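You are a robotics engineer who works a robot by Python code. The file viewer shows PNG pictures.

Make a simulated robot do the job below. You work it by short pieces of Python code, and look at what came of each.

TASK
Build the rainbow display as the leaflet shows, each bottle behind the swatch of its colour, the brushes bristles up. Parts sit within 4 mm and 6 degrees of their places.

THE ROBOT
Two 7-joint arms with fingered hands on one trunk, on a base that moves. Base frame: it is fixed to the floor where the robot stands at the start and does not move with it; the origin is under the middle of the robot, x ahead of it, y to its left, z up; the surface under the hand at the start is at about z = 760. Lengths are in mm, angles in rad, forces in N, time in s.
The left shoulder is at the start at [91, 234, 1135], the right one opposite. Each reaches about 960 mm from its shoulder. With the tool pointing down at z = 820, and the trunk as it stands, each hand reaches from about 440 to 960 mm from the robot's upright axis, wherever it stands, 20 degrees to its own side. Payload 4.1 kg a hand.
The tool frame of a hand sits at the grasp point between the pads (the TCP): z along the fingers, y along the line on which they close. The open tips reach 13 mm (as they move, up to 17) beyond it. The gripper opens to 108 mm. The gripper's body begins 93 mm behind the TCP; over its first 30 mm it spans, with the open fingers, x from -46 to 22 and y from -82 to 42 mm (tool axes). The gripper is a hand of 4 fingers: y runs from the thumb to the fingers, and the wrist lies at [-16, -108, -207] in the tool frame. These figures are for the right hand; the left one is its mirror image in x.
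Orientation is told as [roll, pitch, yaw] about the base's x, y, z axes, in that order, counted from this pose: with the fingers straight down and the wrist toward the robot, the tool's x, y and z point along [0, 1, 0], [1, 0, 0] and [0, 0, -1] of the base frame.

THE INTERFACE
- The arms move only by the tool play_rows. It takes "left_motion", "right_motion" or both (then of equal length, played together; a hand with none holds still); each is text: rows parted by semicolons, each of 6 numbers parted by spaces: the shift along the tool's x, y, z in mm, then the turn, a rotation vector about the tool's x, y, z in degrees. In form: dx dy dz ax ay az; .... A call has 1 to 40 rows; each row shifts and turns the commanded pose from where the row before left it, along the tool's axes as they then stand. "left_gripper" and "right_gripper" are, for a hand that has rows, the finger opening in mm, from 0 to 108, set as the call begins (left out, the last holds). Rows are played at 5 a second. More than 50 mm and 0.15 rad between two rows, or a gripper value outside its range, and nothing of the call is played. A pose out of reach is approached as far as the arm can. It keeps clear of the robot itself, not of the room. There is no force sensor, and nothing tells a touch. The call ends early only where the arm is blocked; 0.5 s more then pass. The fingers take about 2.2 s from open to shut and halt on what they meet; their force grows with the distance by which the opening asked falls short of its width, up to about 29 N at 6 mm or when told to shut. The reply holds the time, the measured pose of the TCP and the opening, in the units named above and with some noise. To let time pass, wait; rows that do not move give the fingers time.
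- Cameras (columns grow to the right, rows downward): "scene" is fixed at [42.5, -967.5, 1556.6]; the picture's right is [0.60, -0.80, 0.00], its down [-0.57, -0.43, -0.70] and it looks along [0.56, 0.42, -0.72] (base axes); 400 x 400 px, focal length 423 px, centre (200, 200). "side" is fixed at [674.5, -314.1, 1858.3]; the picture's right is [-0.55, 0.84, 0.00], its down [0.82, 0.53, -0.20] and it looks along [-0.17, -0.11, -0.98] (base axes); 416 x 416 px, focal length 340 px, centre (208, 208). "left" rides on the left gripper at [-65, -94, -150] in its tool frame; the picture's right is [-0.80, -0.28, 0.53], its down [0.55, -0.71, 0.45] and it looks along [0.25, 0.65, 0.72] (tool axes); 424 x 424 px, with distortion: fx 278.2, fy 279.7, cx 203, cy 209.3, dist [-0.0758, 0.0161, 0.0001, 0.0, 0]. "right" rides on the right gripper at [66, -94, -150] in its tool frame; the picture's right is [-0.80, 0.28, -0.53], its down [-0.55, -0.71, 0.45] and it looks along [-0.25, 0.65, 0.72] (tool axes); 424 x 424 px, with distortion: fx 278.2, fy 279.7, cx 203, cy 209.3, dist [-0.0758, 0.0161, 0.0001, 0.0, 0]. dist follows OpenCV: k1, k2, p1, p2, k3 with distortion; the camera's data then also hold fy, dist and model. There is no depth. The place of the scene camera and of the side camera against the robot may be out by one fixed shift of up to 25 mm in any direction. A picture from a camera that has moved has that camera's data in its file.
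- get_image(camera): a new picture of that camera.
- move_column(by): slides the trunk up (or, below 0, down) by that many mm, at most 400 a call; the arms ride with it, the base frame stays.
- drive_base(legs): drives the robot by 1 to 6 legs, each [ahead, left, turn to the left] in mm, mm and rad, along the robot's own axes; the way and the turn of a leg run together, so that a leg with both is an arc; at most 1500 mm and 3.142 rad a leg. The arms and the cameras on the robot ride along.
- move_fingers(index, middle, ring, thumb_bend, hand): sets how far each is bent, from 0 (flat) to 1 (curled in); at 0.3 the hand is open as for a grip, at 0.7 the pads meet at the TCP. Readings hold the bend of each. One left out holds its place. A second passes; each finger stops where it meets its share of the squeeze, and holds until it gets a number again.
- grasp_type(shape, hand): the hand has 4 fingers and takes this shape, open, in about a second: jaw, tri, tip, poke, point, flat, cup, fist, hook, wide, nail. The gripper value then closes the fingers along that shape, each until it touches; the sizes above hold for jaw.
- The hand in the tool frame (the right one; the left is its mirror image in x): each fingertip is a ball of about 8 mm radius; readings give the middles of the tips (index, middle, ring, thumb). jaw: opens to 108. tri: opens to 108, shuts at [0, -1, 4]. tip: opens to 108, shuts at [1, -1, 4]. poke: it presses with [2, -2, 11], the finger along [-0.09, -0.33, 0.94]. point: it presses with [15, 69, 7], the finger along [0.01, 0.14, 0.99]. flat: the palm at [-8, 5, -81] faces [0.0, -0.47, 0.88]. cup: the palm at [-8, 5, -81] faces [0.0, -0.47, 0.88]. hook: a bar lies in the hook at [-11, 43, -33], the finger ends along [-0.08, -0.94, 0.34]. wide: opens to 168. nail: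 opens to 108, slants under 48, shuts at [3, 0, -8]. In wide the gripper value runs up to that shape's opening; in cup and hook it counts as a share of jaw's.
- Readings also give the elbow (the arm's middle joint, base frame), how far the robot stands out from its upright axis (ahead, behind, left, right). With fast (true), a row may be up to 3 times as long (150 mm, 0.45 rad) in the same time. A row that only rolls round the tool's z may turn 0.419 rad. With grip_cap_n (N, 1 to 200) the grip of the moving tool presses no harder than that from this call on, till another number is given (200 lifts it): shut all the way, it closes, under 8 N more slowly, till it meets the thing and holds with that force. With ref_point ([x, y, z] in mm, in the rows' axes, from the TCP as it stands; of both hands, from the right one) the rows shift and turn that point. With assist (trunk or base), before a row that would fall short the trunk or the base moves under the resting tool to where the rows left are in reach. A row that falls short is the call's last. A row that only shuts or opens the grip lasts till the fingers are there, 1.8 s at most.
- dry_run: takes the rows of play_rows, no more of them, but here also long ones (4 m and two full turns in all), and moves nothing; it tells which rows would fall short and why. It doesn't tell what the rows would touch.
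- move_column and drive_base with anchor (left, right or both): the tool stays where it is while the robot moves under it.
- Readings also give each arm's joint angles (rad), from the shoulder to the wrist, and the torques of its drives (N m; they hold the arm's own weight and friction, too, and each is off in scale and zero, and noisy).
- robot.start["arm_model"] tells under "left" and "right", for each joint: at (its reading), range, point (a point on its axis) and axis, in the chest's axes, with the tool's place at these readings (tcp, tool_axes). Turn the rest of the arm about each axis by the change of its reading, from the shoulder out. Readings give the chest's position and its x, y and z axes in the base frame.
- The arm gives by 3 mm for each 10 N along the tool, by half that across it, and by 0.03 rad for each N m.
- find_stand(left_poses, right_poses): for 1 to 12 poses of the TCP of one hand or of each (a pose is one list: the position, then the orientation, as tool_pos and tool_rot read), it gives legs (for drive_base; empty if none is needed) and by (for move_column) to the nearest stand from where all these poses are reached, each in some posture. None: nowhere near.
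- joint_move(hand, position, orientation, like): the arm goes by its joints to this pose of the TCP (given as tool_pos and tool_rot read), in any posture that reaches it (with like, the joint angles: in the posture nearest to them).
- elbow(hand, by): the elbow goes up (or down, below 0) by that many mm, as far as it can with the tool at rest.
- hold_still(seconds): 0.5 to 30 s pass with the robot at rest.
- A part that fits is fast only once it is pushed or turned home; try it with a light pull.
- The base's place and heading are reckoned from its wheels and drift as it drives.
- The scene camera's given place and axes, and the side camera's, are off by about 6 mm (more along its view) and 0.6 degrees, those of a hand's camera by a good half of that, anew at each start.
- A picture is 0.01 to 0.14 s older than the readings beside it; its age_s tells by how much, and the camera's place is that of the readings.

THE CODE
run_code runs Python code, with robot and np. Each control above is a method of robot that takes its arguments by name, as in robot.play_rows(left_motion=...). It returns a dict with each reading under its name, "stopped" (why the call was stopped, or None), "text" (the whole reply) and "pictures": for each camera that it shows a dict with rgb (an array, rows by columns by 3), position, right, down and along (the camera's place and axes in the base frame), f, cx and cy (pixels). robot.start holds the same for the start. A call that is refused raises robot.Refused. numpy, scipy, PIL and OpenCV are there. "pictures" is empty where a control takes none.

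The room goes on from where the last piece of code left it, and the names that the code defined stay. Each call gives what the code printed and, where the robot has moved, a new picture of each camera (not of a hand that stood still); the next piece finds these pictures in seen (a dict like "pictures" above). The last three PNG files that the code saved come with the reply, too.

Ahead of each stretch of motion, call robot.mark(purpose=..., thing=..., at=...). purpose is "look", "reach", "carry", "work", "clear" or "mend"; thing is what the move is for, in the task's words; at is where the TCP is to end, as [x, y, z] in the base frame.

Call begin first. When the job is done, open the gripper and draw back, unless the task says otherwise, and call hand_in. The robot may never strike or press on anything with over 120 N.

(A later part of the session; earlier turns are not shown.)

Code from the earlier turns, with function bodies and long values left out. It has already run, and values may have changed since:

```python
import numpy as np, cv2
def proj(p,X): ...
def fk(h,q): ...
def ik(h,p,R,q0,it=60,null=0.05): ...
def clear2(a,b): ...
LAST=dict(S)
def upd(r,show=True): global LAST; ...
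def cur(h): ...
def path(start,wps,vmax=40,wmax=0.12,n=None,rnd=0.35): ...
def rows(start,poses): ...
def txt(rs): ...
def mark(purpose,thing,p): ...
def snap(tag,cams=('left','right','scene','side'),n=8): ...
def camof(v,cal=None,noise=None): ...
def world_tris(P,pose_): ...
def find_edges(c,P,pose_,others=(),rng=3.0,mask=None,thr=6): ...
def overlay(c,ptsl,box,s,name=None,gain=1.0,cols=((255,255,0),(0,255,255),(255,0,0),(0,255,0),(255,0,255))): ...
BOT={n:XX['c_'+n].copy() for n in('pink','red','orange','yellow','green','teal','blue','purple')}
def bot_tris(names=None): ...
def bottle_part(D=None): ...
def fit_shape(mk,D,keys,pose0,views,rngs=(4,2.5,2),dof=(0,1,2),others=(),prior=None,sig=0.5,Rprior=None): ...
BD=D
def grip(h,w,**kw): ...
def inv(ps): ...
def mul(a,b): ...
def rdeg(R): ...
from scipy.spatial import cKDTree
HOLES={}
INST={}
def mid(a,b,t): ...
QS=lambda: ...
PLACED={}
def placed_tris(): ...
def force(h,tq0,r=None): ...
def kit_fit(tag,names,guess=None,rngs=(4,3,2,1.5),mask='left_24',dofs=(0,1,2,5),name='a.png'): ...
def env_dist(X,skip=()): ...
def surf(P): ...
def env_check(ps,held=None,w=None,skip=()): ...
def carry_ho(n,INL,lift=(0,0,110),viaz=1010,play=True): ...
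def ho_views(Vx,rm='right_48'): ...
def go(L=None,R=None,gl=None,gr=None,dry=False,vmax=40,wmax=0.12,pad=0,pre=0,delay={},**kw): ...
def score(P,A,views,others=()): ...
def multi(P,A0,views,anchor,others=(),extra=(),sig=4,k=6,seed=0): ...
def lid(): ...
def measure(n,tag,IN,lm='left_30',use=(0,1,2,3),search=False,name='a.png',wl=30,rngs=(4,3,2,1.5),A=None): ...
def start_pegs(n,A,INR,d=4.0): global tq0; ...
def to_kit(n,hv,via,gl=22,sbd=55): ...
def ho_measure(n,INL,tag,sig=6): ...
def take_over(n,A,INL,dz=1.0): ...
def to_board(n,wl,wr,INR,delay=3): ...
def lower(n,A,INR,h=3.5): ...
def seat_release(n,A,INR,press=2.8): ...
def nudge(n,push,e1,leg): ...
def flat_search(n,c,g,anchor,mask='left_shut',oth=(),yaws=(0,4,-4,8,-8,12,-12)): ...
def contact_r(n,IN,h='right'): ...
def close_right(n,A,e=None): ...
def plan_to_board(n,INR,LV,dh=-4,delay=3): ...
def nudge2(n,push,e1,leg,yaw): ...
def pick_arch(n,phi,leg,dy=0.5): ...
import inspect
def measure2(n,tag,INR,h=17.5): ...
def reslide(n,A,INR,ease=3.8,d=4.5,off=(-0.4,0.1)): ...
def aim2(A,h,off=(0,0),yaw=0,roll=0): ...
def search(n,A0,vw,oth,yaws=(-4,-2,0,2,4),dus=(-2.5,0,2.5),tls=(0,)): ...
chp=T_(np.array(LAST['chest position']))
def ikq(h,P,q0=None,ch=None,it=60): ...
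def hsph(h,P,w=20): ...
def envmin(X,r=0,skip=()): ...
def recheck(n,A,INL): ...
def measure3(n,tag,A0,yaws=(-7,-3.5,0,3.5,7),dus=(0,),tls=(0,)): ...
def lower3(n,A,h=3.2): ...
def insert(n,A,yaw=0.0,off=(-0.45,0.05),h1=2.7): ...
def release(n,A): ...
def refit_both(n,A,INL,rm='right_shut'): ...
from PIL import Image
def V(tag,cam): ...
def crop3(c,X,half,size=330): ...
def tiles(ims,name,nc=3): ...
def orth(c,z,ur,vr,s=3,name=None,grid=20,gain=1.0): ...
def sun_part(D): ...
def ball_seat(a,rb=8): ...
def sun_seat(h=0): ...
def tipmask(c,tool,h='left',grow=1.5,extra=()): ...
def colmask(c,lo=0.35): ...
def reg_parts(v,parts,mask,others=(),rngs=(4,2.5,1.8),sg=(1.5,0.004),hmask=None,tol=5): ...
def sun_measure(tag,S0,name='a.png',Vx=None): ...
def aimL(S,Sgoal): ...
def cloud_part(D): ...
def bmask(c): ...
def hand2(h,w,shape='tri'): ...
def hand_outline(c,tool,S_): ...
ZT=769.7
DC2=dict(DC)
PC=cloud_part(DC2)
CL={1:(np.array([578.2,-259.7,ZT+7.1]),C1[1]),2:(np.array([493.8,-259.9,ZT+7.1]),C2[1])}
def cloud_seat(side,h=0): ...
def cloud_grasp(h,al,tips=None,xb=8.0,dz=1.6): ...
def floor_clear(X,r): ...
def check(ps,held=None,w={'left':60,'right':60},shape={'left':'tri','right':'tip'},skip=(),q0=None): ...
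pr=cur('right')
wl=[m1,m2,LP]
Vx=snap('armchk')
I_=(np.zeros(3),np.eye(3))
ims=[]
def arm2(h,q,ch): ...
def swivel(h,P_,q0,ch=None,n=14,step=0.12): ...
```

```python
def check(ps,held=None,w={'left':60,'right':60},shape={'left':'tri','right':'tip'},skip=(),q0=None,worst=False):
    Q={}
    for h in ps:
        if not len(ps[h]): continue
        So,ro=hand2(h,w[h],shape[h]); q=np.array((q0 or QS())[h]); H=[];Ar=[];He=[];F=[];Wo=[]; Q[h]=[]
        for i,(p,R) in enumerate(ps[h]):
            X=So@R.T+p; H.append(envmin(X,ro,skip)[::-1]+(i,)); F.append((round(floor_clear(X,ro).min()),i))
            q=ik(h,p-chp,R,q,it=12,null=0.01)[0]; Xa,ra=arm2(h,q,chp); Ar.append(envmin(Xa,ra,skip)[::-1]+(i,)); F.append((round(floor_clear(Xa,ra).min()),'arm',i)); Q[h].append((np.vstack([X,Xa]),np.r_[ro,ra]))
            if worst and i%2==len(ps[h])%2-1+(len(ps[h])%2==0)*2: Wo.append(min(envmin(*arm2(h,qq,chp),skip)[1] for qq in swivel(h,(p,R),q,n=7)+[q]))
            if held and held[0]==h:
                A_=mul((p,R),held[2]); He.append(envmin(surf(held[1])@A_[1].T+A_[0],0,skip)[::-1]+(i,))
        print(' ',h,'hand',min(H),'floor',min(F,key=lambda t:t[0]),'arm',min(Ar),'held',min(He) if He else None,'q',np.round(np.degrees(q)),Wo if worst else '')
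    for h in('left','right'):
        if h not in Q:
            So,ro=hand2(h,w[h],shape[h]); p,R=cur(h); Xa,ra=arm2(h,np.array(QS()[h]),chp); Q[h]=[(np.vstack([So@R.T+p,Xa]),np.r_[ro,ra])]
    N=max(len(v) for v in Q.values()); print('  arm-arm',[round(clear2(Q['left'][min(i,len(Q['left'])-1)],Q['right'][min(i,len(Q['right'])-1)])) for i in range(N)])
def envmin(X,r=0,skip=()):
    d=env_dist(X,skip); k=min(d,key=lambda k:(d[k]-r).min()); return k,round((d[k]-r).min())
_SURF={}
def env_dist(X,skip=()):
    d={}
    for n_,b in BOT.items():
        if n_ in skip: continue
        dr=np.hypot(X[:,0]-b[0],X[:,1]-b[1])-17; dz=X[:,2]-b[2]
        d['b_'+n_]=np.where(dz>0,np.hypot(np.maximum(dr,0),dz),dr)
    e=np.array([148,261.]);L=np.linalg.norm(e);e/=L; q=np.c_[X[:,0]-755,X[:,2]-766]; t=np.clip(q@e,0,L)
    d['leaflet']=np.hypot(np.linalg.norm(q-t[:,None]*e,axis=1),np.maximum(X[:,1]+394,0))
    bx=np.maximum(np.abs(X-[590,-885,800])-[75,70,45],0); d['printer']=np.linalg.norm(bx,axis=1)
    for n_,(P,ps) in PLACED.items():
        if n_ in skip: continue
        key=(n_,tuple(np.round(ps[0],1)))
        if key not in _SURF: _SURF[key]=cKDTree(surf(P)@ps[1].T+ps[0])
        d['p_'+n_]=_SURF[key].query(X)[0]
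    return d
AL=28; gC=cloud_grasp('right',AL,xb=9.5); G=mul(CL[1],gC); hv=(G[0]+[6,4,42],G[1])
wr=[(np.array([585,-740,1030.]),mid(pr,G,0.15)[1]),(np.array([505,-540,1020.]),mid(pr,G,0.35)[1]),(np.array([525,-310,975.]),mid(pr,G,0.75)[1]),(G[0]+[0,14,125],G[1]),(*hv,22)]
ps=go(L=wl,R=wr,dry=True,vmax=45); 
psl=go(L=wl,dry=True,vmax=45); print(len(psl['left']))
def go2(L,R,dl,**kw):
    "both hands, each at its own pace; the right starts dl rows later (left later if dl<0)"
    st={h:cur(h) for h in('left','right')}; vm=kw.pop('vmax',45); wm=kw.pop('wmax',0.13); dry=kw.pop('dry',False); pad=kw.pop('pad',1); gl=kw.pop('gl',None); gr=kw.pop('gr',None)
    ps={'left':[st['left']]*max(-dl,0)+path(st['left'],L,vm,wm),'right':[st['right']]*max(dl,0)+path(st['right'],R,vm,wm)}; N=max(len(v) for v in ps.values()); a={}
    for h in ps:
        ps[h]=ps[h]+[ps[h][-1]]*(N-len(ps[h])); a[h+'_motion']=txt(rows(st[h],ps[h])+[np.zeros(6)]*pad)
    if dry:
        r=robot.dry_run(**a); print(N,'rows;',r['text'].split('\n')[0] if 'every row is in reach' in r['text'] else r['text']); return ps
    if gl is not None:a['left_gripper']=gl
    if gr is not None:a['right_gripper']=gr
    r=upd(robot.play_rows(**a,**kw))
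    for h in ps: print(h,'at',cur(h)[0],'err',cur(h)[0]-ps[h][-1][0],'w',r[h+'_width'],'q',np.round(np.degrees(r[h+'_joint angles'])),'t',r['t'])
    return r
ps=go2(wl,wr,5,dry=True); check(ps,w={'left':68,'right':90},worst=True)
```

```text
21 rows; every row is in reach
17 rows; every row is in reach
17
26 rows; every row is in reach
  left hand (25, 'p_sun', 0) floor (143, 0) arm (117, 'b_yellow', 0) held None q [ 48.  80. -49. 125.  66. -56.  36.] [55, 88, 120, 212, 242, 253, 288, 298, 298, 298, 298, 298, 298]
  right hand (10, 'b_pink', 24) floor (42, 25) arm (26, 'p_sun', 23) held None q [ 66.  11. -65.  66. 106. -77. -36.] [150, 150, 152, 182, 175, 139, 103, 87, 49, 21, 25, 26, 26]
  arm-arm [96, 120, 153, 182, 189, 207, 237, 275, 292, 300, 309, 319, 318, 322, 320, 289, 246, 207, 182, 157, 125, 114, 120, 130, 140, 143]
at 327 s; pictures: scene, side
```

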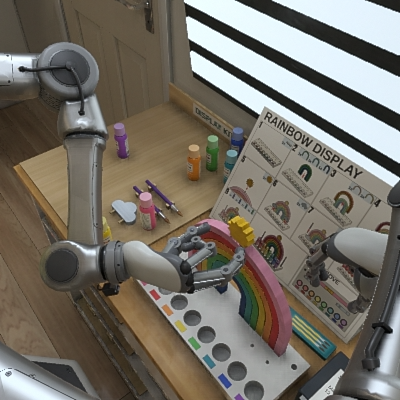

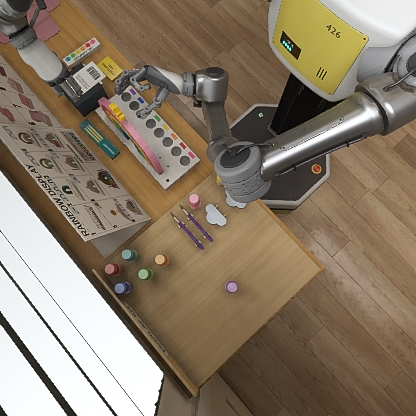

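```python
mark('reach','cloud',G[0])
r=upd(robot.grasp_type(shape='tip',hand='right')); print(r['right_fingertips'],r['right_width'])
wr1=wr[:2]+[(np.array([545,-285,955.]),mid(pr,G,0.85)[1])]
ps=go2(wl,wr1,4,dry=True); check(ps,w={'left':68,'right':100},worst=True)
r=go2(wl,wr1,4,gr=76,gl=40,grip_cap_n=12); print(r['right_fingertips'],r['right_elbow'])
q=np.array(QS()['right']); print(envmin(*arm2('right',q,chp)),fk('right',q)[2][3]+chp)
```

```text
[[1.5, 61.5, 3.0], [-10.2, -3.2, -48.1], [-27.0, -7.6, -59.8], [-7.2, -59.1, 1.9]] 105.4
19 rows; every row is in reach
  left hand (25, 'p_sun', 0) floor (143, 0) arm (117, 'b_yellow', 0) held None q [ 48.  80. -49. 125.  66. -56.  36.] [44, 71, 104, 133, 222, 271, 270, 296, 298, 298]
  right hand (28, 'p_pink', 5) floor (174, 18) arm (57, 'p_sun', 18) held None q [ 68.  29. -62. 104. 106. -72. -12.] [151, 150, 153, 183, 175, 140, 102, 83, 43, 28]
  arm-arm [93, 117, 150, 182, 189, 207, 233, 243, 250, 259, 271, 275, 277, 283, 280, 251, 213, 184, 176]
left at [ 691.74  -51.51 1010.08] err [ 1.74 -1.51  0.08] w 41.1 q [ 30.  41.  -5. 122.  52. -98.  14.] t 333.0
right at [ 542.84 -283.53  955.43] err [-2.16  1.47  0.43] w 79.4 q [ 69.  30. -62. 106. 106. -71. -11.] t 333.0
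[[0.3, 45.5, 6.0], [-11.0, -3.7, -51.2], [-27.0, -7.6, -59.8], [-5.0, -45.2, 2.9]] [340.7, -802.1, 1136.2]
('p_sun', 62) [ 535.72 -693.1  1131.02]
at 333 s; pictures: scene, right, left, side
```

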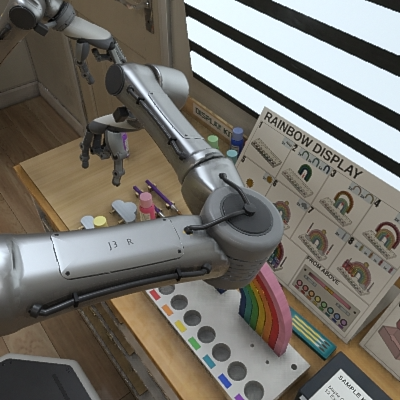

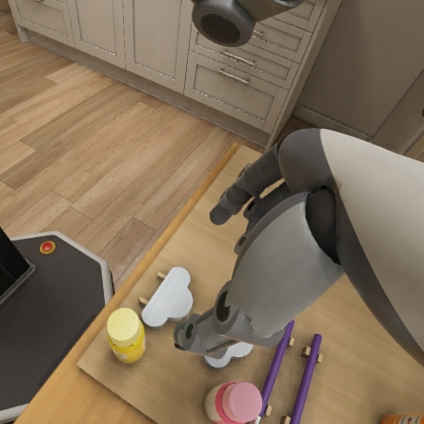

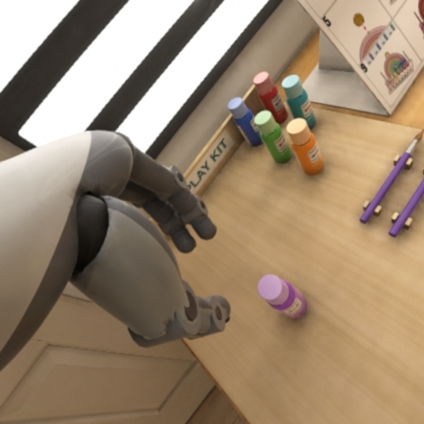

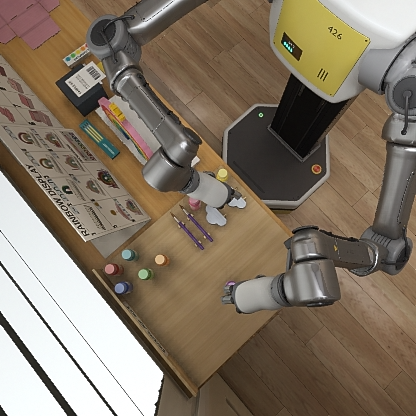

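```python
_h2=hand2
def hand2(h,w,shape='tri'):
    P_,r_=_h2(h,w,shape)
    return P_,r_
Vx=snap('over_clouds'); ims=[]; tl=camof(Vx['right'])['tool']
for cam in('scene','side','right'):
    c=camof(Vx[cam]); X=tl[0]+tl[1]@[0,0,-45]; uv=proj(c,X[None])[0]; h=95*c['f']/np.linalg.norm(X-c['position'])
    if cam=='right': uv=np.array([250,250]); h=120
    ims.append(Image.fromarray(overlay(c,[hand_outline(c,tl,hand2('right',76,'tip')),proj(c,np.array(LAST['right_fingertips'])@tl[1].T+tl[0])],(uv[0]-h,uv[1]-h,uv[0]+h,uv[1]+h),520/(2*h),None,1.2)).crop((0,0,520,520)))
tiles(ims,'a.png',3)
tips=[[0.3,41,5.6],0,0,[-4.5,-41,2.9]]; gC=cloud_grasp('right',AL,tips,xb=9.5); G=mul(CL[1],gC)
for qq in swivel('right',cur('right'),q,n=5)[:6]:
    ps={'right':path(cur('right'),[(G[0]+[0,14,100],G[1]),G],40,0.12)}; print(np.round(np.degrees(qq)),'elbow dz',round(fk('right',qq)[2][3][2]-fk('right',q)[2][3][2])); check(ps,w={'left':40,'right':76},q0={'right':qq})
```

```text
[ 92.  33. -89. 102. 131. -49. -26.] elbow dz 142
  right hand (10, 'b_pink', 6) floor (1, 6) arm (38, 'p_sun', 6) held None q [ 71.  10. -80.  59. 122. -69. -49.] 
  arm-arm [173, 153, 129, 125, 144, 164, 166]
[ 87.  33. -84. 103. 125. -52. -22.] elbow dz 116
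  right hand (10, 'b_pink', 6) floor (1, 6) arm (34, 'p_sun', 6) held None q [ 69.  10. -77.  59. 119. -71. -48.] 
  arm-arm [173, 153, 129, 125, 144, 165, 167]
[ 83.  33. -79. 103. 120. -57. -19.] elbow dz 89
  right hand (10, 'b_pink', 6) floor (1, 6) arm (31, 'p_sun', 5) held None q [ 68.  10. -74.  60. 116. -72. -47.] 
  arm-arm [173, 153, 129, 125, 144, 165, 168]
[ 78.  32. -73. 104. 115. -61. -16.] elbow dz 60
  right hand (10, 'b_pink', 6) floor (1, 6) arm (29, 'p_sun', 5) held None q [ 66.  10. -72.  60. 113. -74. -46.] 
  arm-arm [173, 153, 129, 125, 144, 165, 169]
[ 74.  31. -68. 104. 110. -66. -13.] elbow dz 30
  right hand (10, 'b_pink', 6) floor (1, 6) arm (27, 'p_sun', 4) held None q [ 65.   9. -69.  60. 110. -75. -45.] 
  arm-arm [173, 153, 129, 125, 144, 165, 170]
[ 65.  27. -57. 104. 102. -77. -10.] elbow dz -31
  right hand (10, 'b_pink', 6) floor (1, 6) arm (20, 'p_sun', 2) held None q [ 61.   8. -62.  61. 103. -80. -44.] 
  arm-arm [173, 153, 129, 125, 144, 165, 171]
at 333 s; pictures: a.png
```

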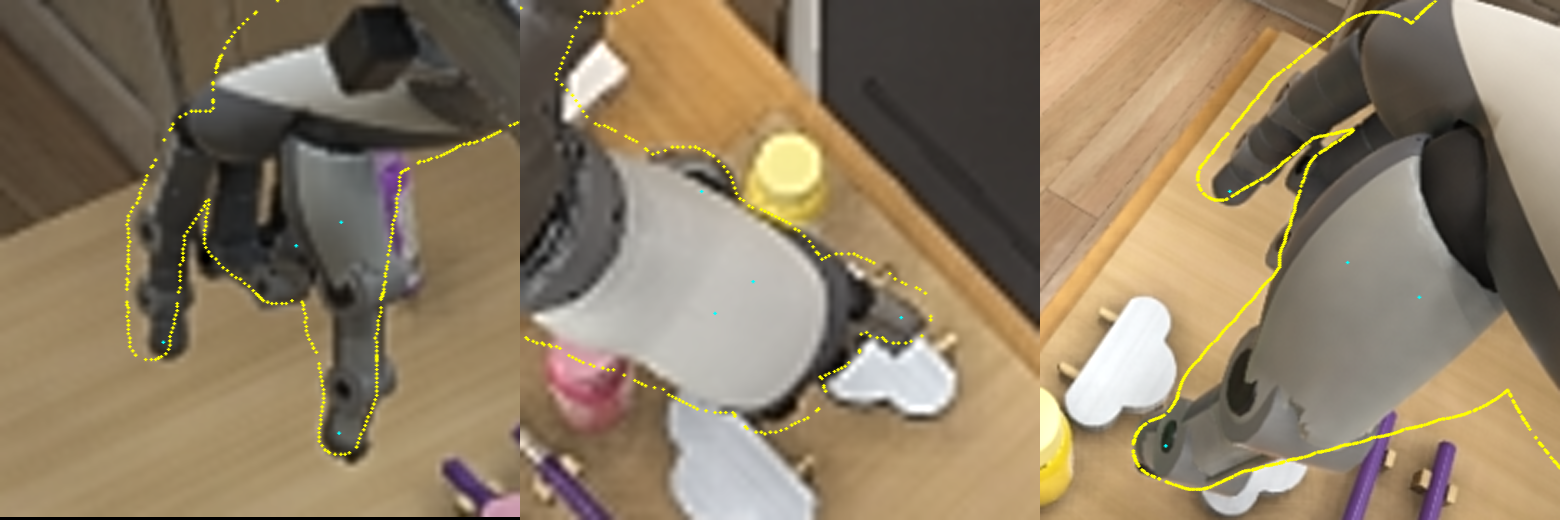

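```python
ims=[]
for cam in('scene','side'):
    c=camof(Vx[cam]); ims.append(Image.fromarray(overlay(c,[hand_outline(c,I_,arm2('right',q,chp))],(100,50,330,280) if cam=='scene' else (30,0,260,230),3,None,1.1)))
tiles(ims,'a.png',2)
qq=q
for p_,R_ in path(cur('right'),[(G[0]+[0,14,100],G[1]),G],40,0.12):
    qq=ik('right',p_-chp,R_,qq,it=12,null=0.01)[0]; Xa,ra=arm2('right',qq,chp); d=env_dist(Xa)['p_sun']-ra; i=d.argmin(); print(np.round(p_),round(d[i]),i,len(d),np.round(Xa[i]),ra[i],np.round(fk('right',qq)[2][3]+chp))
```

```text
[ 549. -279.  948.] 53 28 48 [ 575. -635. 1124.] 50.4 [ 539. -675. 1126.]
[ 567. -264.  926.] 38 26 47 [ 574. -632. 1108.] 51.2 [ 540. -648. 1115.]
[ 589. -246.  898.] 27 26 47 [ 574. -598. 1093.] 51.2 [ 539. -610. 1103.]
[ 600. -239.  865.] 26 25 47 [ 561. -594. 1077.] 52.0 [ 534. -583. 1090.]
[ 602. -243.  826.] 26 27 48 [ 561. -569. 1057.] 51.2 [ 526. -575. 1072.]
[ 602. -247.  794.] 30 27 48 [ 553. -563. 1041.] 51.2 [ 519. -568. 1058.]
[ 602. -249.  783.] 32 27 48 [ 550. -561. 1036.] 51.2 [ 516. -565. 1053.]
at 333 s; pictures: a.png
```

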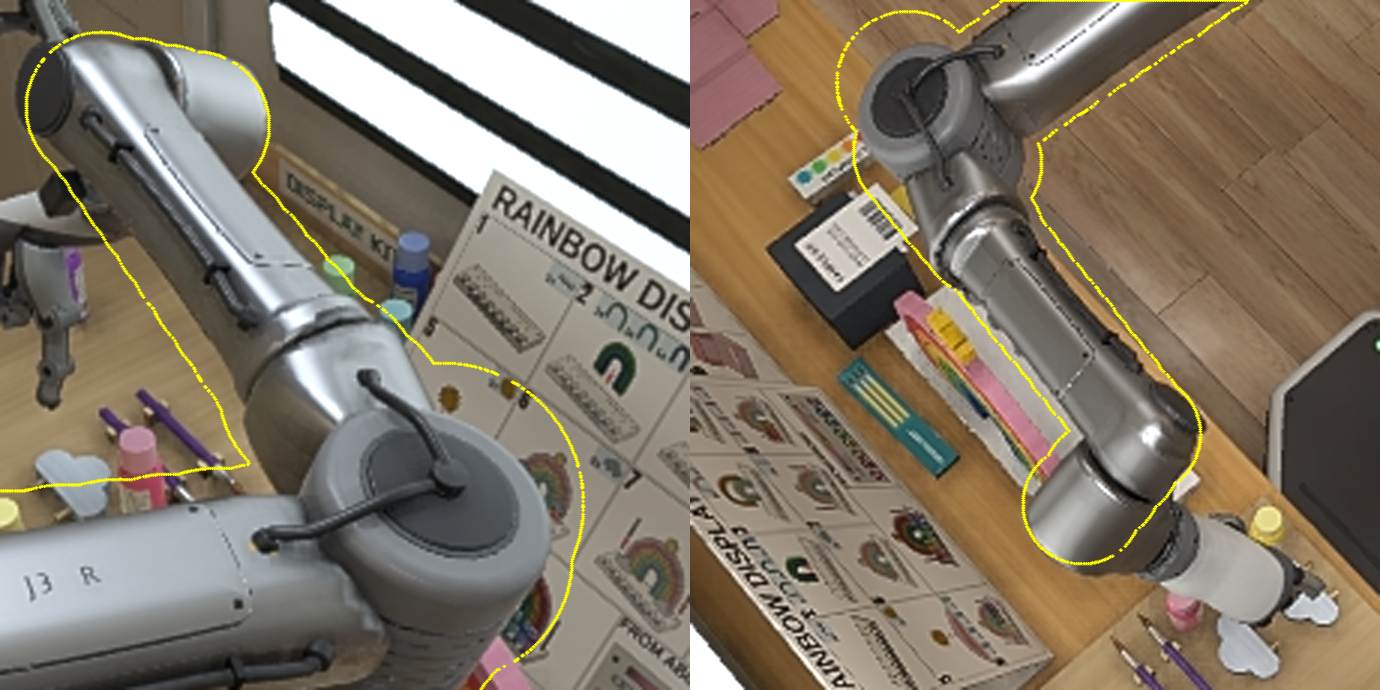

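```python
hv=(G[0]+[4,6,36],G[1])
wr=[(G[0]+[-8,12,112],G[1]),(*hv,24)]
ps=go(R=wr,dry=True); check(ps,w={'left':40,'right':74})
r=go(R=wr,gr=73,pad=1); print(r['right_fingertips'],envmin(*arm2('right',np.array(QS()['right']),chp)))
Vx=snap('hv_c1'); c=camof(Vx['right'])
def own_mask(c,w,shape='tip',h='right',grow=2):
    So,ro=hand2(h,w,shape); m=np.zeros(c['rgb'].shape[:2],np.uint8); Xw=So@c['tool'][1].T+c['tool'][0]; d=(Xw-c['position'])@c['along']; uv=proj(c,Xw)
    for a,rr,z,X in zip(uv,ro,d,Xw):
        if z>rr+15 and z>0.55*np.linalg.norm(X-c['position']): cv2.circle(m,(int(a[0]),int(a[1])),int(rr*c['f']/z+grow),1,-1)
    return m>0
mk=own_mask(c,73)
ps,Dx,vis=fit_shape(cloud_part,DC2,['t'],CL[1],[(c,mk)],rngs=(7,5,3,2,1.5),dof=(0,1,2,5),others=bot_tris(['pink']),prior=lambda p:np.array([(p[0][2]-776.8)/0.7]))
print(ps[0],ps[0]-CL[1][0],rdeg(ps[1]),Dx['t']); Cm=ps
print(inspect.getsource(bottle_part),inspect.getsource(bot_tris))
overlay(c,[vis[0],proj(c,np.array(LAST['right_fingertips'])@c['tool'][1].T+c['tool'][0])],(60,150,330,424),3.4,'a.png',1.0)
```

```text
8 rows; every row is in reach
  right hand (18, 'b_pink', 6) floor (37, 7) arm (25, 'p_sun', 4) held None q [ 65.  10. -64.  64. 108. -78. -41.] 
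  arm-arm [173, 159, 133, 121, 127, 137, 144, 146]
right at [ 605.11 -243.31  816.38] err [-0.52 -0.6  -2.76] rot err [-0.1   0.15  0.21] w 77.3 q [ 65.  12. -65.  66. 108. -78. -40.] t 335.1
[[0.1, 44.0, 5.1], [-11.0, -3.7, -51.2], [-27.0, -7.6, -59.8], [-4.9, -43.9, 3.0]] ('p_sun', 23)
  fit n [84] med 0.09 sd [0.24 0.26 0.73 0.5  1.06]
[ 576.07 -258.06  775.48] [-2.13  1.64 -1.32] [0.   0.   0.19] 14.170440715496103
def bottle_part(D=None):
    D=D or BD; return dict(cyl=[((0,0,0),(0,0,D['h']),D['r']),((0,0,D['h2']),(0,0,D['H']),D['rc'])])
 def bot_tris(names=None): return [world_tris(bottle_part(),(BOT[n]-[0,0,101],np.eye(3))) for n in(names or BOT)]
at 335 s; pictures: scene, right, side, a.png
```

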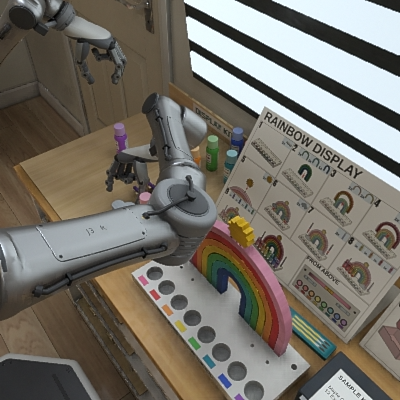

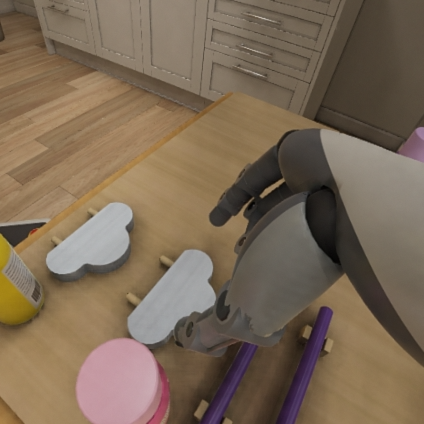

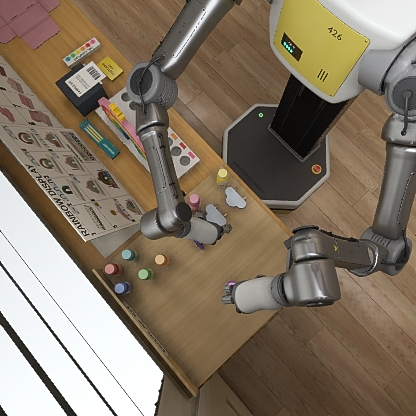

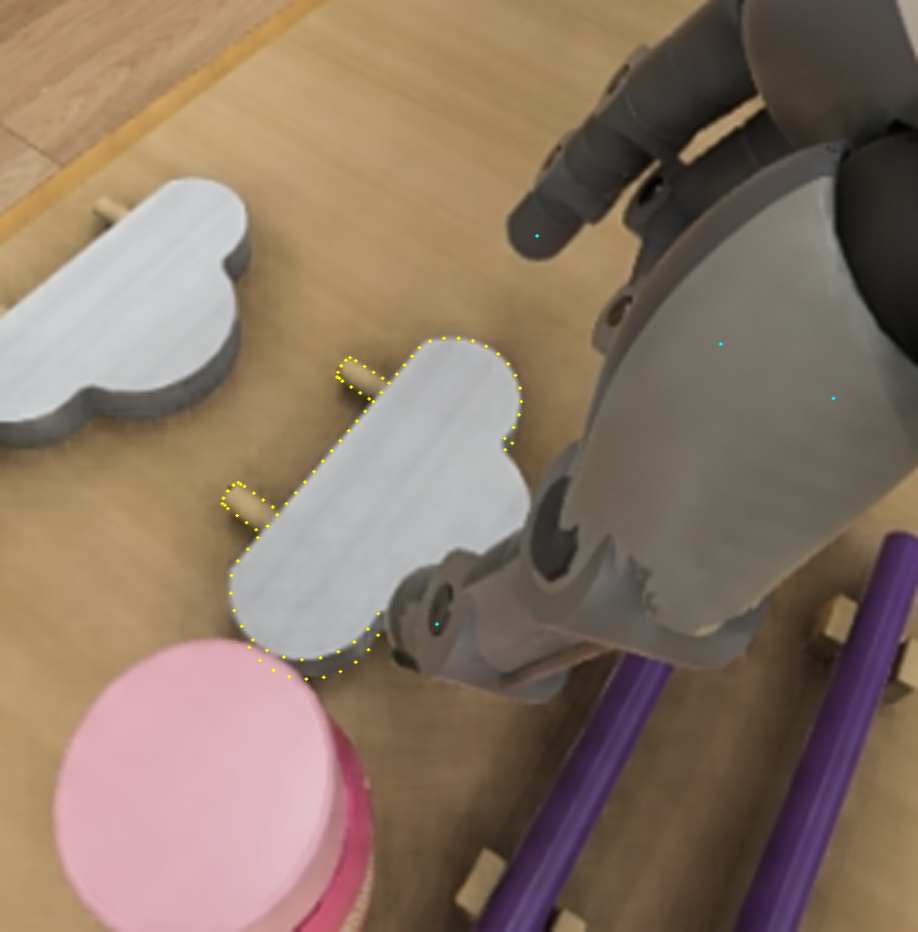

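```python
v=Vx['right']; Pb=bottle_part(); print(BD)
parts=[(PC,CL[1]),(PC,CL[2]),(Pb,(BOT['pink']-[0,0,BD['H']],np.eye(3))),(Pb,(BOT['yellow']-[0,0,BD['H']],np.eye(3)))]
reg_parts(v,parts,mk,[world_tris(*p_) for p_ in parts],rngs=(7,5,3,2,1.5),sg=(2.5,0.004)); c=camof(v)
vs2=[(c,mk)]+[(camof(V(*t)),None) for t in[('over_clouds','right')]]
reg_parts(V('over_clouds','right'),parts,own_mask(vs2[1][0],76),[world_tris(*p_) for p_ in parts],rngs=(7,5,3,2,1.5),sg=(2.5,0.004)); c2=camof(V('over_clouds','right')); vs2[1]=(c2,own_mask(c2,76))
ps2,Dx,vis2=fit_shape(cloud_part,DC2,['t','h1','y1','r1','h2','r2','pl','pr'],CL[2],vs2,rngs=(3,2,1.5),dof=(0,1,2,5),others=bot_tris(['yellow'])); print(ps2[0],{k:round(float(x),2) for k,x in Dx.items()})
ps1,Dy,vis1=fit_shape(cloud_part,DC2,['h1','y1','r1','h2','r2','pl','pr','py'],CL[1],vs2[:1],rngs=(3,2,1.5),dof=(0,1,5),others=bot_tris(['pink'])); print(ps1[0],{k:round(float(x),2) for k,x in Dy.items()})
overlay(c,[vis2[0],vis1[0],find_edges(c,*parts[2],(),2,mk)['vis']],(0,180,260,424),3.8,'a.png',1.0)
```

```text
{'r': np.float64(16.845833892047793), 'h': np.float64(75.56648342247297), 'rc': np.float64(13.50664139797469), 'h2': np.float64(75.24631662133616), 'H': np.float64(99.44101913093142)}
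  reg right 293 0 [ 1.52 -1.86 -0.34] [0.39 0.14 0.25] res 0.17
  reg right 358 0 [ 1.47 -3.   -0.15] [ 0.1  -0.29 -0.11] res 0.19
  fit n [117, 111] med 0.09 sd [0.26 0.14 0.38 0.41 0.6  0.34 0.41 0.32 0.66 0.49 0.31 0.1 ]
[ 493.7  -260.85  778.19] {'h1': 13.86, 'y1': 25.71, 'r1': 15.97, 'h2': 25.8, 'r2': 21.82, 't': 12.46, 'py': 20.0, 'pl': 12.69, 'pr': 2.13}
code165:2: RuntimeWarning: invalid value encountered in sqrt
  c1=np.array([D['h1'],D['y1']]); c2=np.array([D['h2'],0]); r1,r2=D['r1'],D['r2']; d=np.linalg.norm(c1-c2); a=(r2**2-r1**2+d*d)/(2*d); h=np.sqrt(r2**2-a*a); e=(c1-c2)/d
Traceback (most recent call last):
  File "code178", line 7, in <module>
    ps1,Dy,vis1=fit_shape(cloud_part,DC2,['h1','y1','r1','h2','r2','pl','pr','py'],CL[1],vs2[:1],rngs=(3,2,1.5),dof=(0,1,5),others=bot_tris(['pink'])); print(ps1[0],{k:round(float(x),2) for k,x in Dy.items()})
                ~~~~~~~~~^^^^^^^^^^^^^^^^^^^^^^^^^^^^^^^^^^^^^^^^^^^^^^^^^^^^^^^^^^^^^^^^^^^^^^^^^^^^^^^^^^^^^^^^^^^^^^^^^^^^^^^^^^^^^^^^^^^^^^^^^^^^^
  File "code14", line 15, in fit_shape
    E=find_edges(c,P,(p,R),others,rng if c['cam'] in('left','right') else max(1.2,rng*.5),m)
  File "code13", line 58, in find_edges
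    p,R=pose_; eye=R.T@(c['position']-p); X,Tn,Wt=samples(P,eye); Xw=X@R.T+p
                                                  ~~~~~~~^^^^^^^
  File "code13", line 34, in samples
    a,b=o[i],o[(i+1)%N]; l=np.linalg.norm(ro[(i+1)%N]-ro[i]); k=max(1,int(l/step)); d=(b-a)/np.linalg.norm(b-a)
                                                                      ~~~^^^^^^^^
ValueError: cannot convert float NaN to integer
at 335 s; pictures: none, as the robot has not moved
```

```python
ims=[]
for t_ in(12.4,14.2):
    D_=dict(DC2,t=t_); P_=cloud_part(D_); parts=[(P_,(np.r_[CL[k][0][:2],ZT+t_/2],CL[k][1])) for k in(1,2)]+parts[2:]
    reg_parts(v,parts,mk,[world_tris(*p_) for p_ in parts],rngs=(5,3,2,1.5),sg=(2.5,0.004)); c=camof(v)
    ims.append(Image.fromarray(overlay(c,[find_edges(c,*p_,[world_tris(*q_) for q_ in parts],2,mk)['vis'] for p_ in parts],(0,190,230,420),3.4,None,1.1)))
tiles(ims,'a.png',2)
```

```text
reg right 302 0 [ 2.08 -1.77 -1.15] [ 0.21 -0.02 -0.14] res 0.12
  reg right 298 0 [ 2.06 -1.76 -0.31] [ 0.22  0.26 -0.16] res 0.13
at 335 s; pictures: a.png
```

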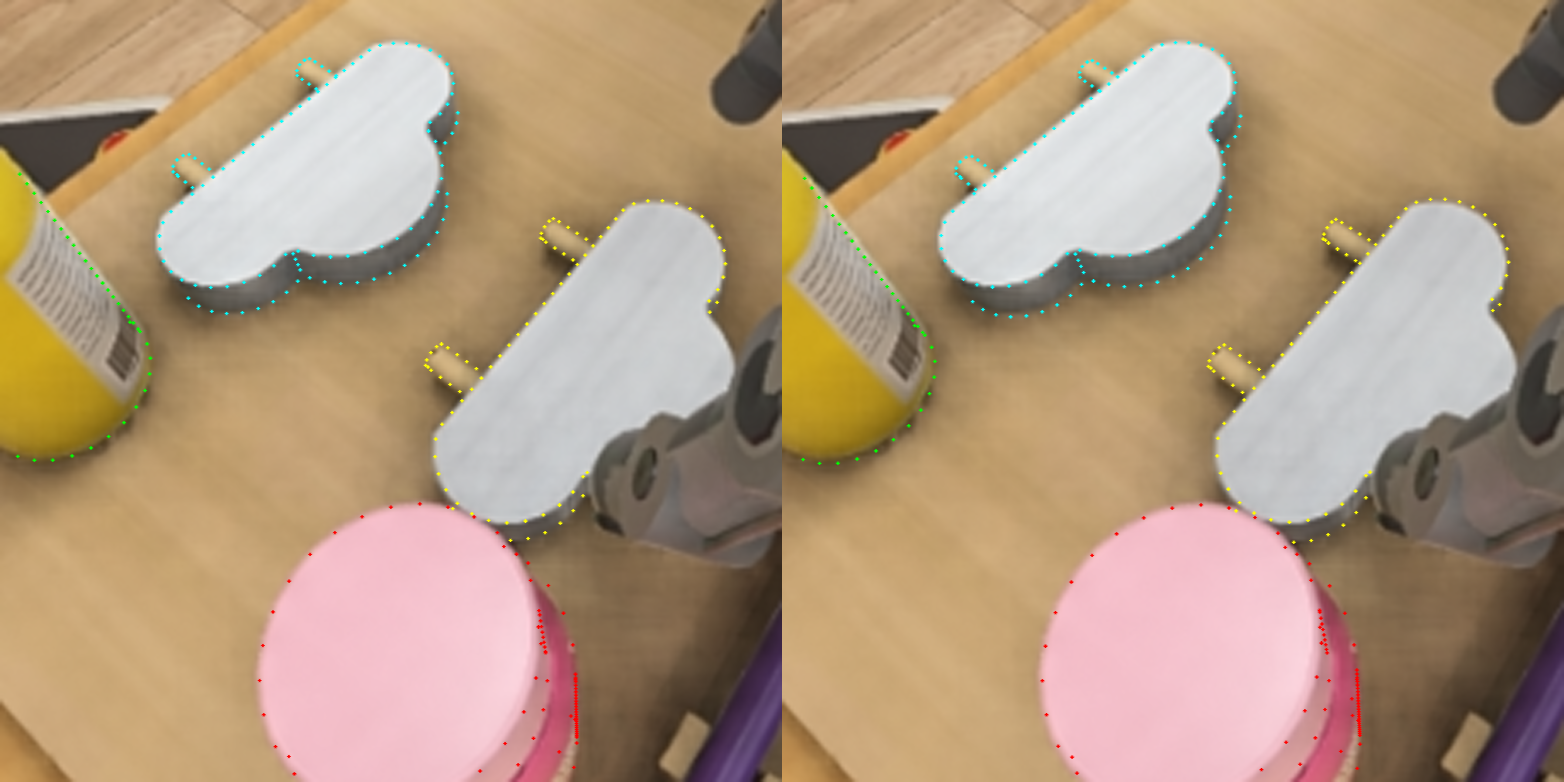

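```python
DC2.update(t=13.0,pl=13.2,pr=2.8); PC=cloud_part(DC2)
for k in CL: CL[k]=(np.r_[CL[k][0][:2],ZT+6.5],CL[k][1])
parts=[(PC,CL[1]),(PC,CL[2])]+parts[2:]
reg_parts(v,parts,mk,[world_tris(*p_) for p_ in parts],rngs=(5,3,2,1.5),sg=(2.5,0.004)); c=camof(v)
tips=[[0.1,41,5.0],0,0,[-4.5,-41,3.0]]; gC=cloud_grasp('right',AL,tips,xb=9.5,dz=1.8); G=mul(CL[1],gC); G=(G[0]+G[1]@[0,0.8,0],G[1])
def corr(G,c,h='right'): return mul(mul(G,inv(c['tool'])),cur(h))
Gc=corr(G,c); print(G[0],Gc[0])
So,ro=hand2('right',73,'tip'); print(envmin(So@G[1].T+G[0],ro))
tq0=LAST['right_joint torques']
r=go(R=[(Gc[0]+[0,1,13],Gc[1],12),(*Gc,6)],wmax=0.05); print(r['right_fingertips'],force('right',tq0))
r=grip('right',0)
Vx=snap('grip_c1'); v=Vx['right']; c=camof(v); mk=own_mask(c,64)
parts2=[(PC,CL[2])]+parts[2:]
reg_parts(v,parts2,mk,[world_tris(*p_) for p_ in parts],rngs=(7,5,3,2,1.5),sg=(2.5,0.004)); c=camof(v)
ps,_,vis=fit_shape(lambda D:PC,{},[],CL[1],[(c,mk)],rngs=(6,4,3,2,1.5),dof=range(6),others=bot_tris(['pink']),prior=lambda p:np.r_[(p[0][2]-776.2)/0.7,p[1][:2,2]/0.04])
print(ps[0],ps[0]-CL[1][0],rdeg(ps[1])); INC=mul(inv(c['tool']),ps); I=inv(INC); print([np.round(I[0]+I[1]@np.array(LAST['right_fingertips'][k]),1) for k in(0,3)])
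overlay(c,[vis[0],proj(c,np.array(LAST['right_fingertips'])@c['tool'][1].T+c['tool'][0])],(60,150,330,424),3.4,'a.png',1.1)
```

```text
reg right 301 0 [ 2.01 -1.73 -1.03] [ 0.28  0.03 -0.13] res 0.11
[ 601.19 -247.98  782.56] [ 599.17 -246.26  783.57]
('b_pink', 12)
right at [ 598.9  -247.29  784.16] err [-0.27 -1.03  0.59] rot err [-0.04  0.08  0.12] w 77.4 q [ 63.  10. -65.  64. 106. -77. -43.] t 336.7
[[0.1, 44.0, 5.1], [-11.0, -3.7, -51.2], [-27.0, -7.6, -59.8], [-4.9, -43.9, 3.0]] [ 0.83  0.35 -0.57]
right w 62.7 tips [[1.2, 36.1, 5.6], [-10.0, -3.3, -55.6], [-26.9, -8.1, -64.8], [-3.6, -39.4, 2.8]] at [ 599.1  -247.27  784.09] t 338.2
  reg right 198 0 [ 2.14 -0.95 -1.13] [ 0.12  0.06 -0.08] res 0.13
  fit n [73] med 0.1 sd [0.34 0.38 0.89 1.69 1.47 0.68]
[ 575.75 -258.24  774.64] [-2.45  1.46 -1.56] [ 1.6  -0.04  0.3 ]
[array([11.7, 43.5,  2.5]), array([ 38.6, -27.2,   5.2])]
at 338 s; pictures: scene, right, side, a.png
```

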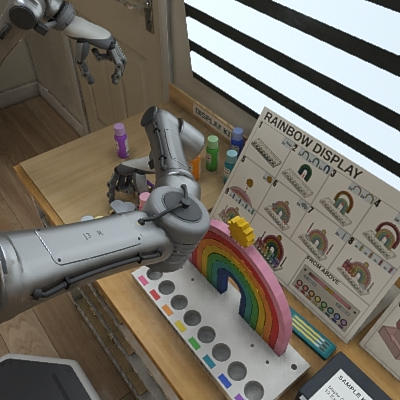

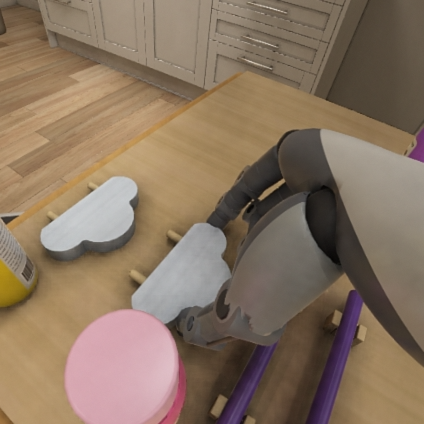

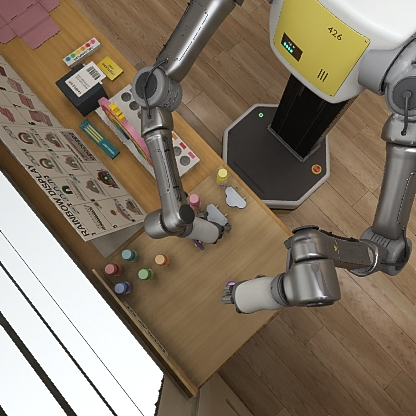

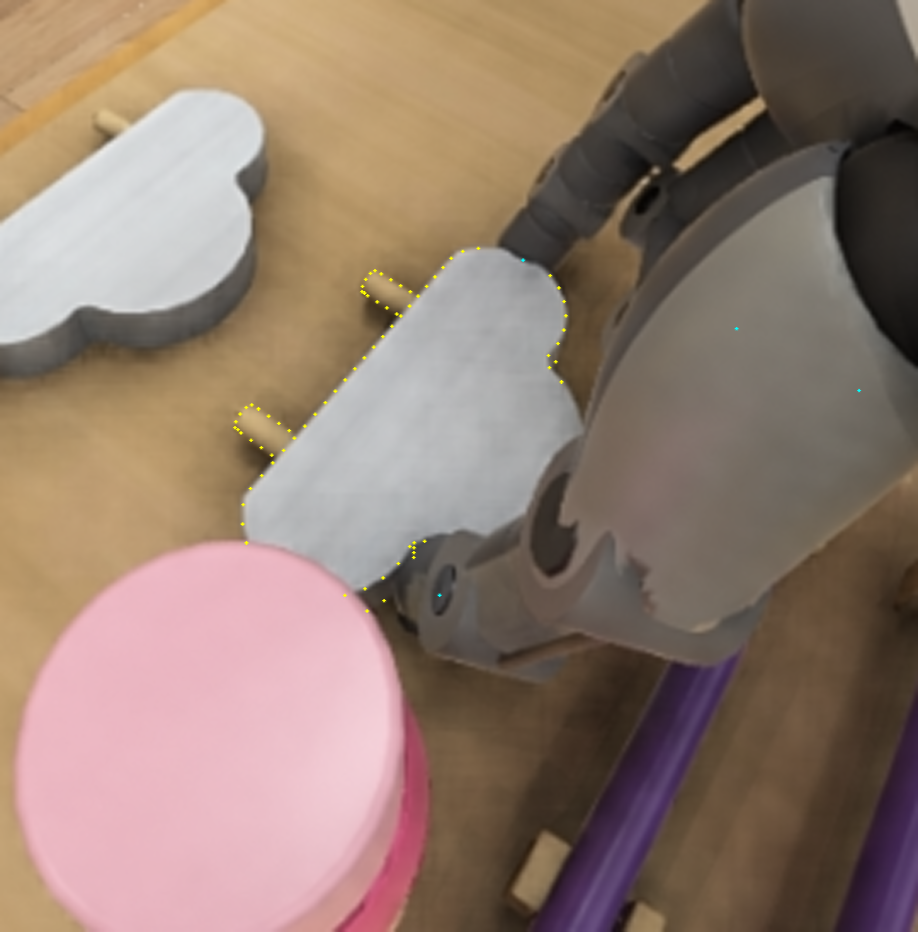

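```python
p,Rm=cur('right'); mark('carry','cloud',mul(cloud_seat(1),inv(INC))[0])
r=go(R=[(p+[0,2,10],Rm,8),(p+[0,10,34],Rm,18)],pad=1); print(r['right_fingertips'])
Vx=snap('lift_c1'); v=Vx['right']; c=camof(v); mk=own_mask(c,62)
ps,_,vis=fit_shape(lambda D:PC,{},[],mul(c['tool'],INC),[(c,mk)],rngs=(6,4,3,2,1.5),dof=range(6),others=bot_tris(['pink']))
IN2=mul(inv(c['tool']),ps); e=mul(inv(INC),IN2); print(e[0],rdeg(e[1])); I=inv(IN2); print([np.round(I[0]+I[1]@np.array(LAST['right_fingertips'][k]),1) for k in(0,3)])
overlay(c,[vis[0],proj(c,np.array(LAST['right_fingertips'])@c['tool'][1].T+c['tool'][0])],(100,190,280,370),5,'a.png',1.1)
```

```text
right at [ 598.86 -237.12  818.46] err [-0.24  0.15  0.37] rot err [ 0.08 -0.08  0.05] w 62.5 q [ 65.  12. -65.  67. 108. -77. -39.] t 339.9
[[0.2, 37.7, 4.4], [-9.6, -2.1, -64.3], [-27.6, -3.7, -71.1], [-3.6, -39.4, 2.8]]
  fit n [83] med 0.06 sd [0.28 0.29 0.7  1.07 1.36 0.46]
[ 0.41 -0.01  0.15] [-1.68 -0.75  0.13]
[array([12.3, 45.3,  4. ]), array([ 38.2, -27.4,   3.7])]
at 340 s; pictures: scene, right, side, a.png
```

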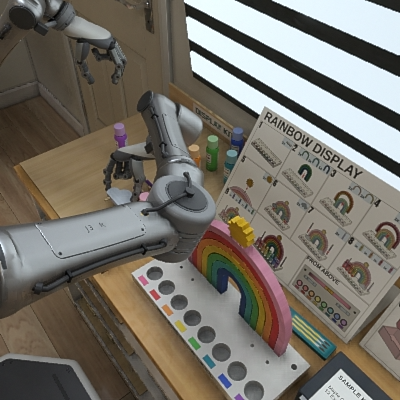

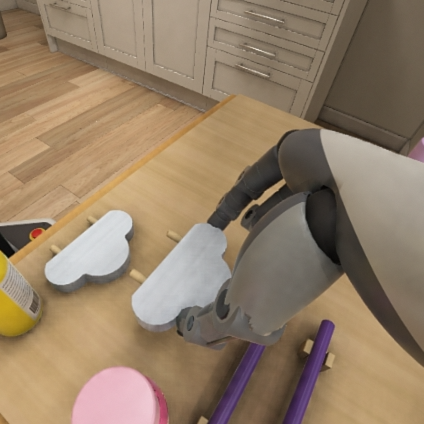

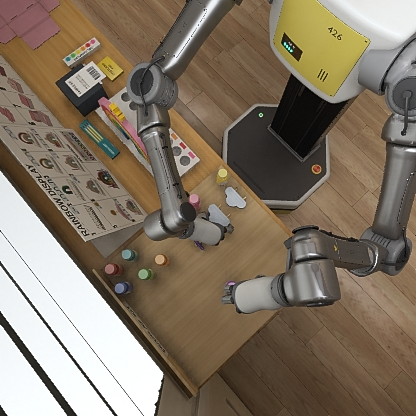

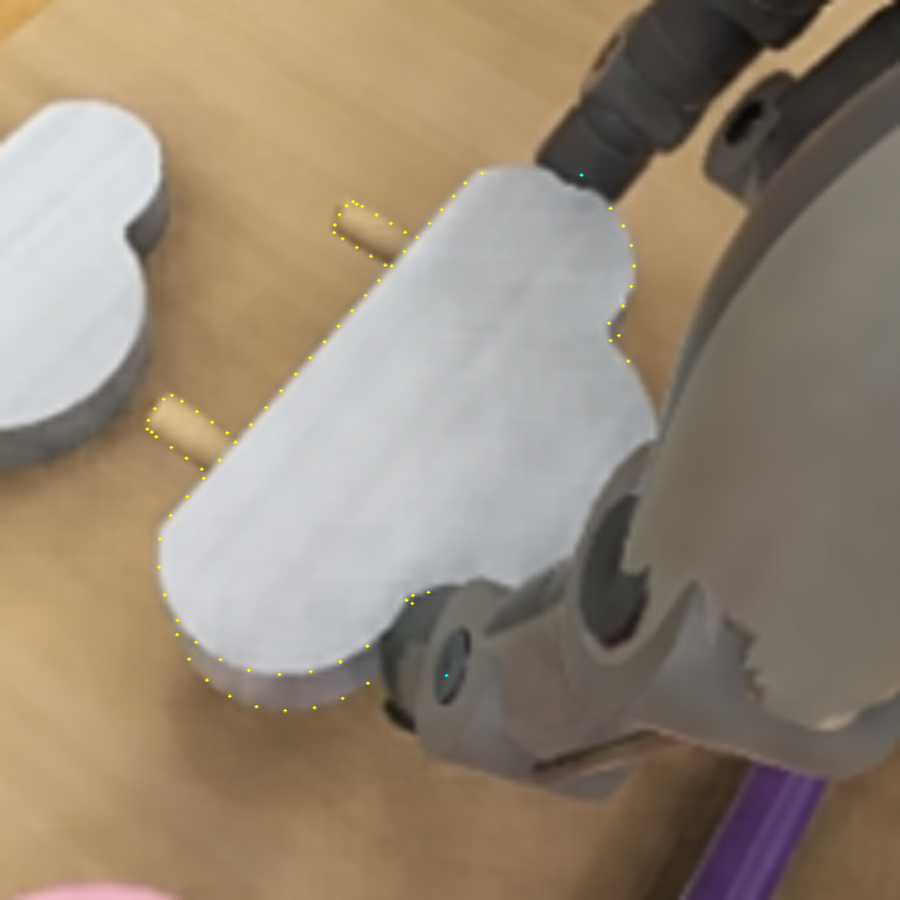

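```python
INC=IN2; side=-1
T=mul(cloud_seat(side,13.2+8),inv(INC)); pr=cur('right')
wp=[(pr[0]+[-12,2,85],mid(pr,T,0.04)[1],32),(np.array([545,-330,950.]),mid(pr,T,0.3)[1]),(np.array([535,-540,935.]),mid(pr,T,0.7)[1]),(T[0]+[-22,12,45],mid(pr,T,0.97)[1]),(*T,16)]
ps=go(R=wp,dry=True,vmax=42); check(ps,('right',PC,INC),w={'left':40,'right':62},worst=True); print(T[0])
```

```text
21 rows; every row is in reach
  right hand (19, 'p_pink', 20) floor (21, 20) arm (26, 'p_sun', 1) held (17, 'p_yellow', 20) q [ -3.  77. -44. 118. -25.  -9.  -4.] [29, 23, 23, 52, 105, 129, 130, 180, 134, 101, 88]
  arm-arm [140, 131, 123, 132, 159, 188, 209, 242, 282, 324, 365, 366, 366, 367, 367, 368, 368, 368, 368, 368, 368]
[ 592.63 -719.44  834.44]
at 340 s; pictures: scene, side
```

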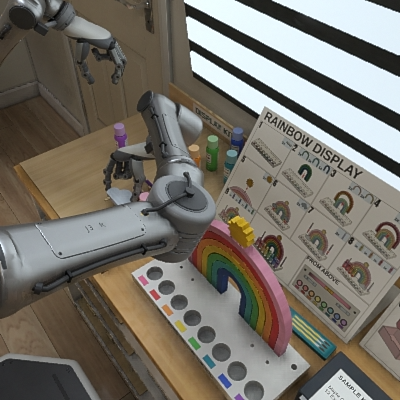

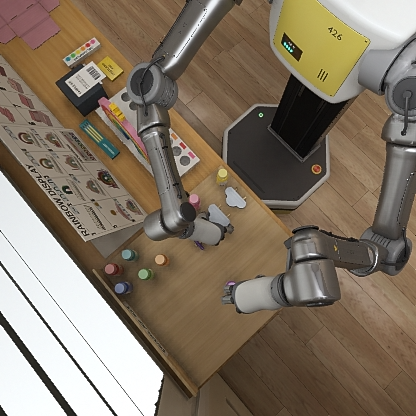

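```python
r=go(R=wp,vmax=42,pad=2); print(r['right_fingertips'])
Vx=snap('pre_c1'); v=Vx['right']; c=camof(v); S0=mul(c['tool'],INC); B=INST['board']['ps']
Xh=np.array([[a,b,0] for a,b,_ in HOLES.values()])@B[1].T+B[0]
overlay(c,[find_edges(c,PC,S0,(),2,own_mask(c,62))['vis'],proj(c,Xh)]+[np.vstack([find_edges(c,*PLACED[k],placed_tris()+[world_tris(PC,S0)],2,own_mask(c,62))['vis'] for k in('pink','orange','green','blue')])],(0,0,424,424),2.4,'a.png',1.1)
```

```text
right at [ 590.67 -720.01  834.04] err [-1.96 -0.57 -0.39] rot err [-0.12  0.14 -0.25] w 61.8 q [  53.   88. -108.  113.  -82.  -24.   72.] t 346.4
[[0.2, 37.7, 4.4], [-9.6, -2.1, -64.3], [-27.6, -3.7, -71.1], [-4.0, -37.4, 2.7]]
at 346 s; pictures: scene, right, side, a.png
```

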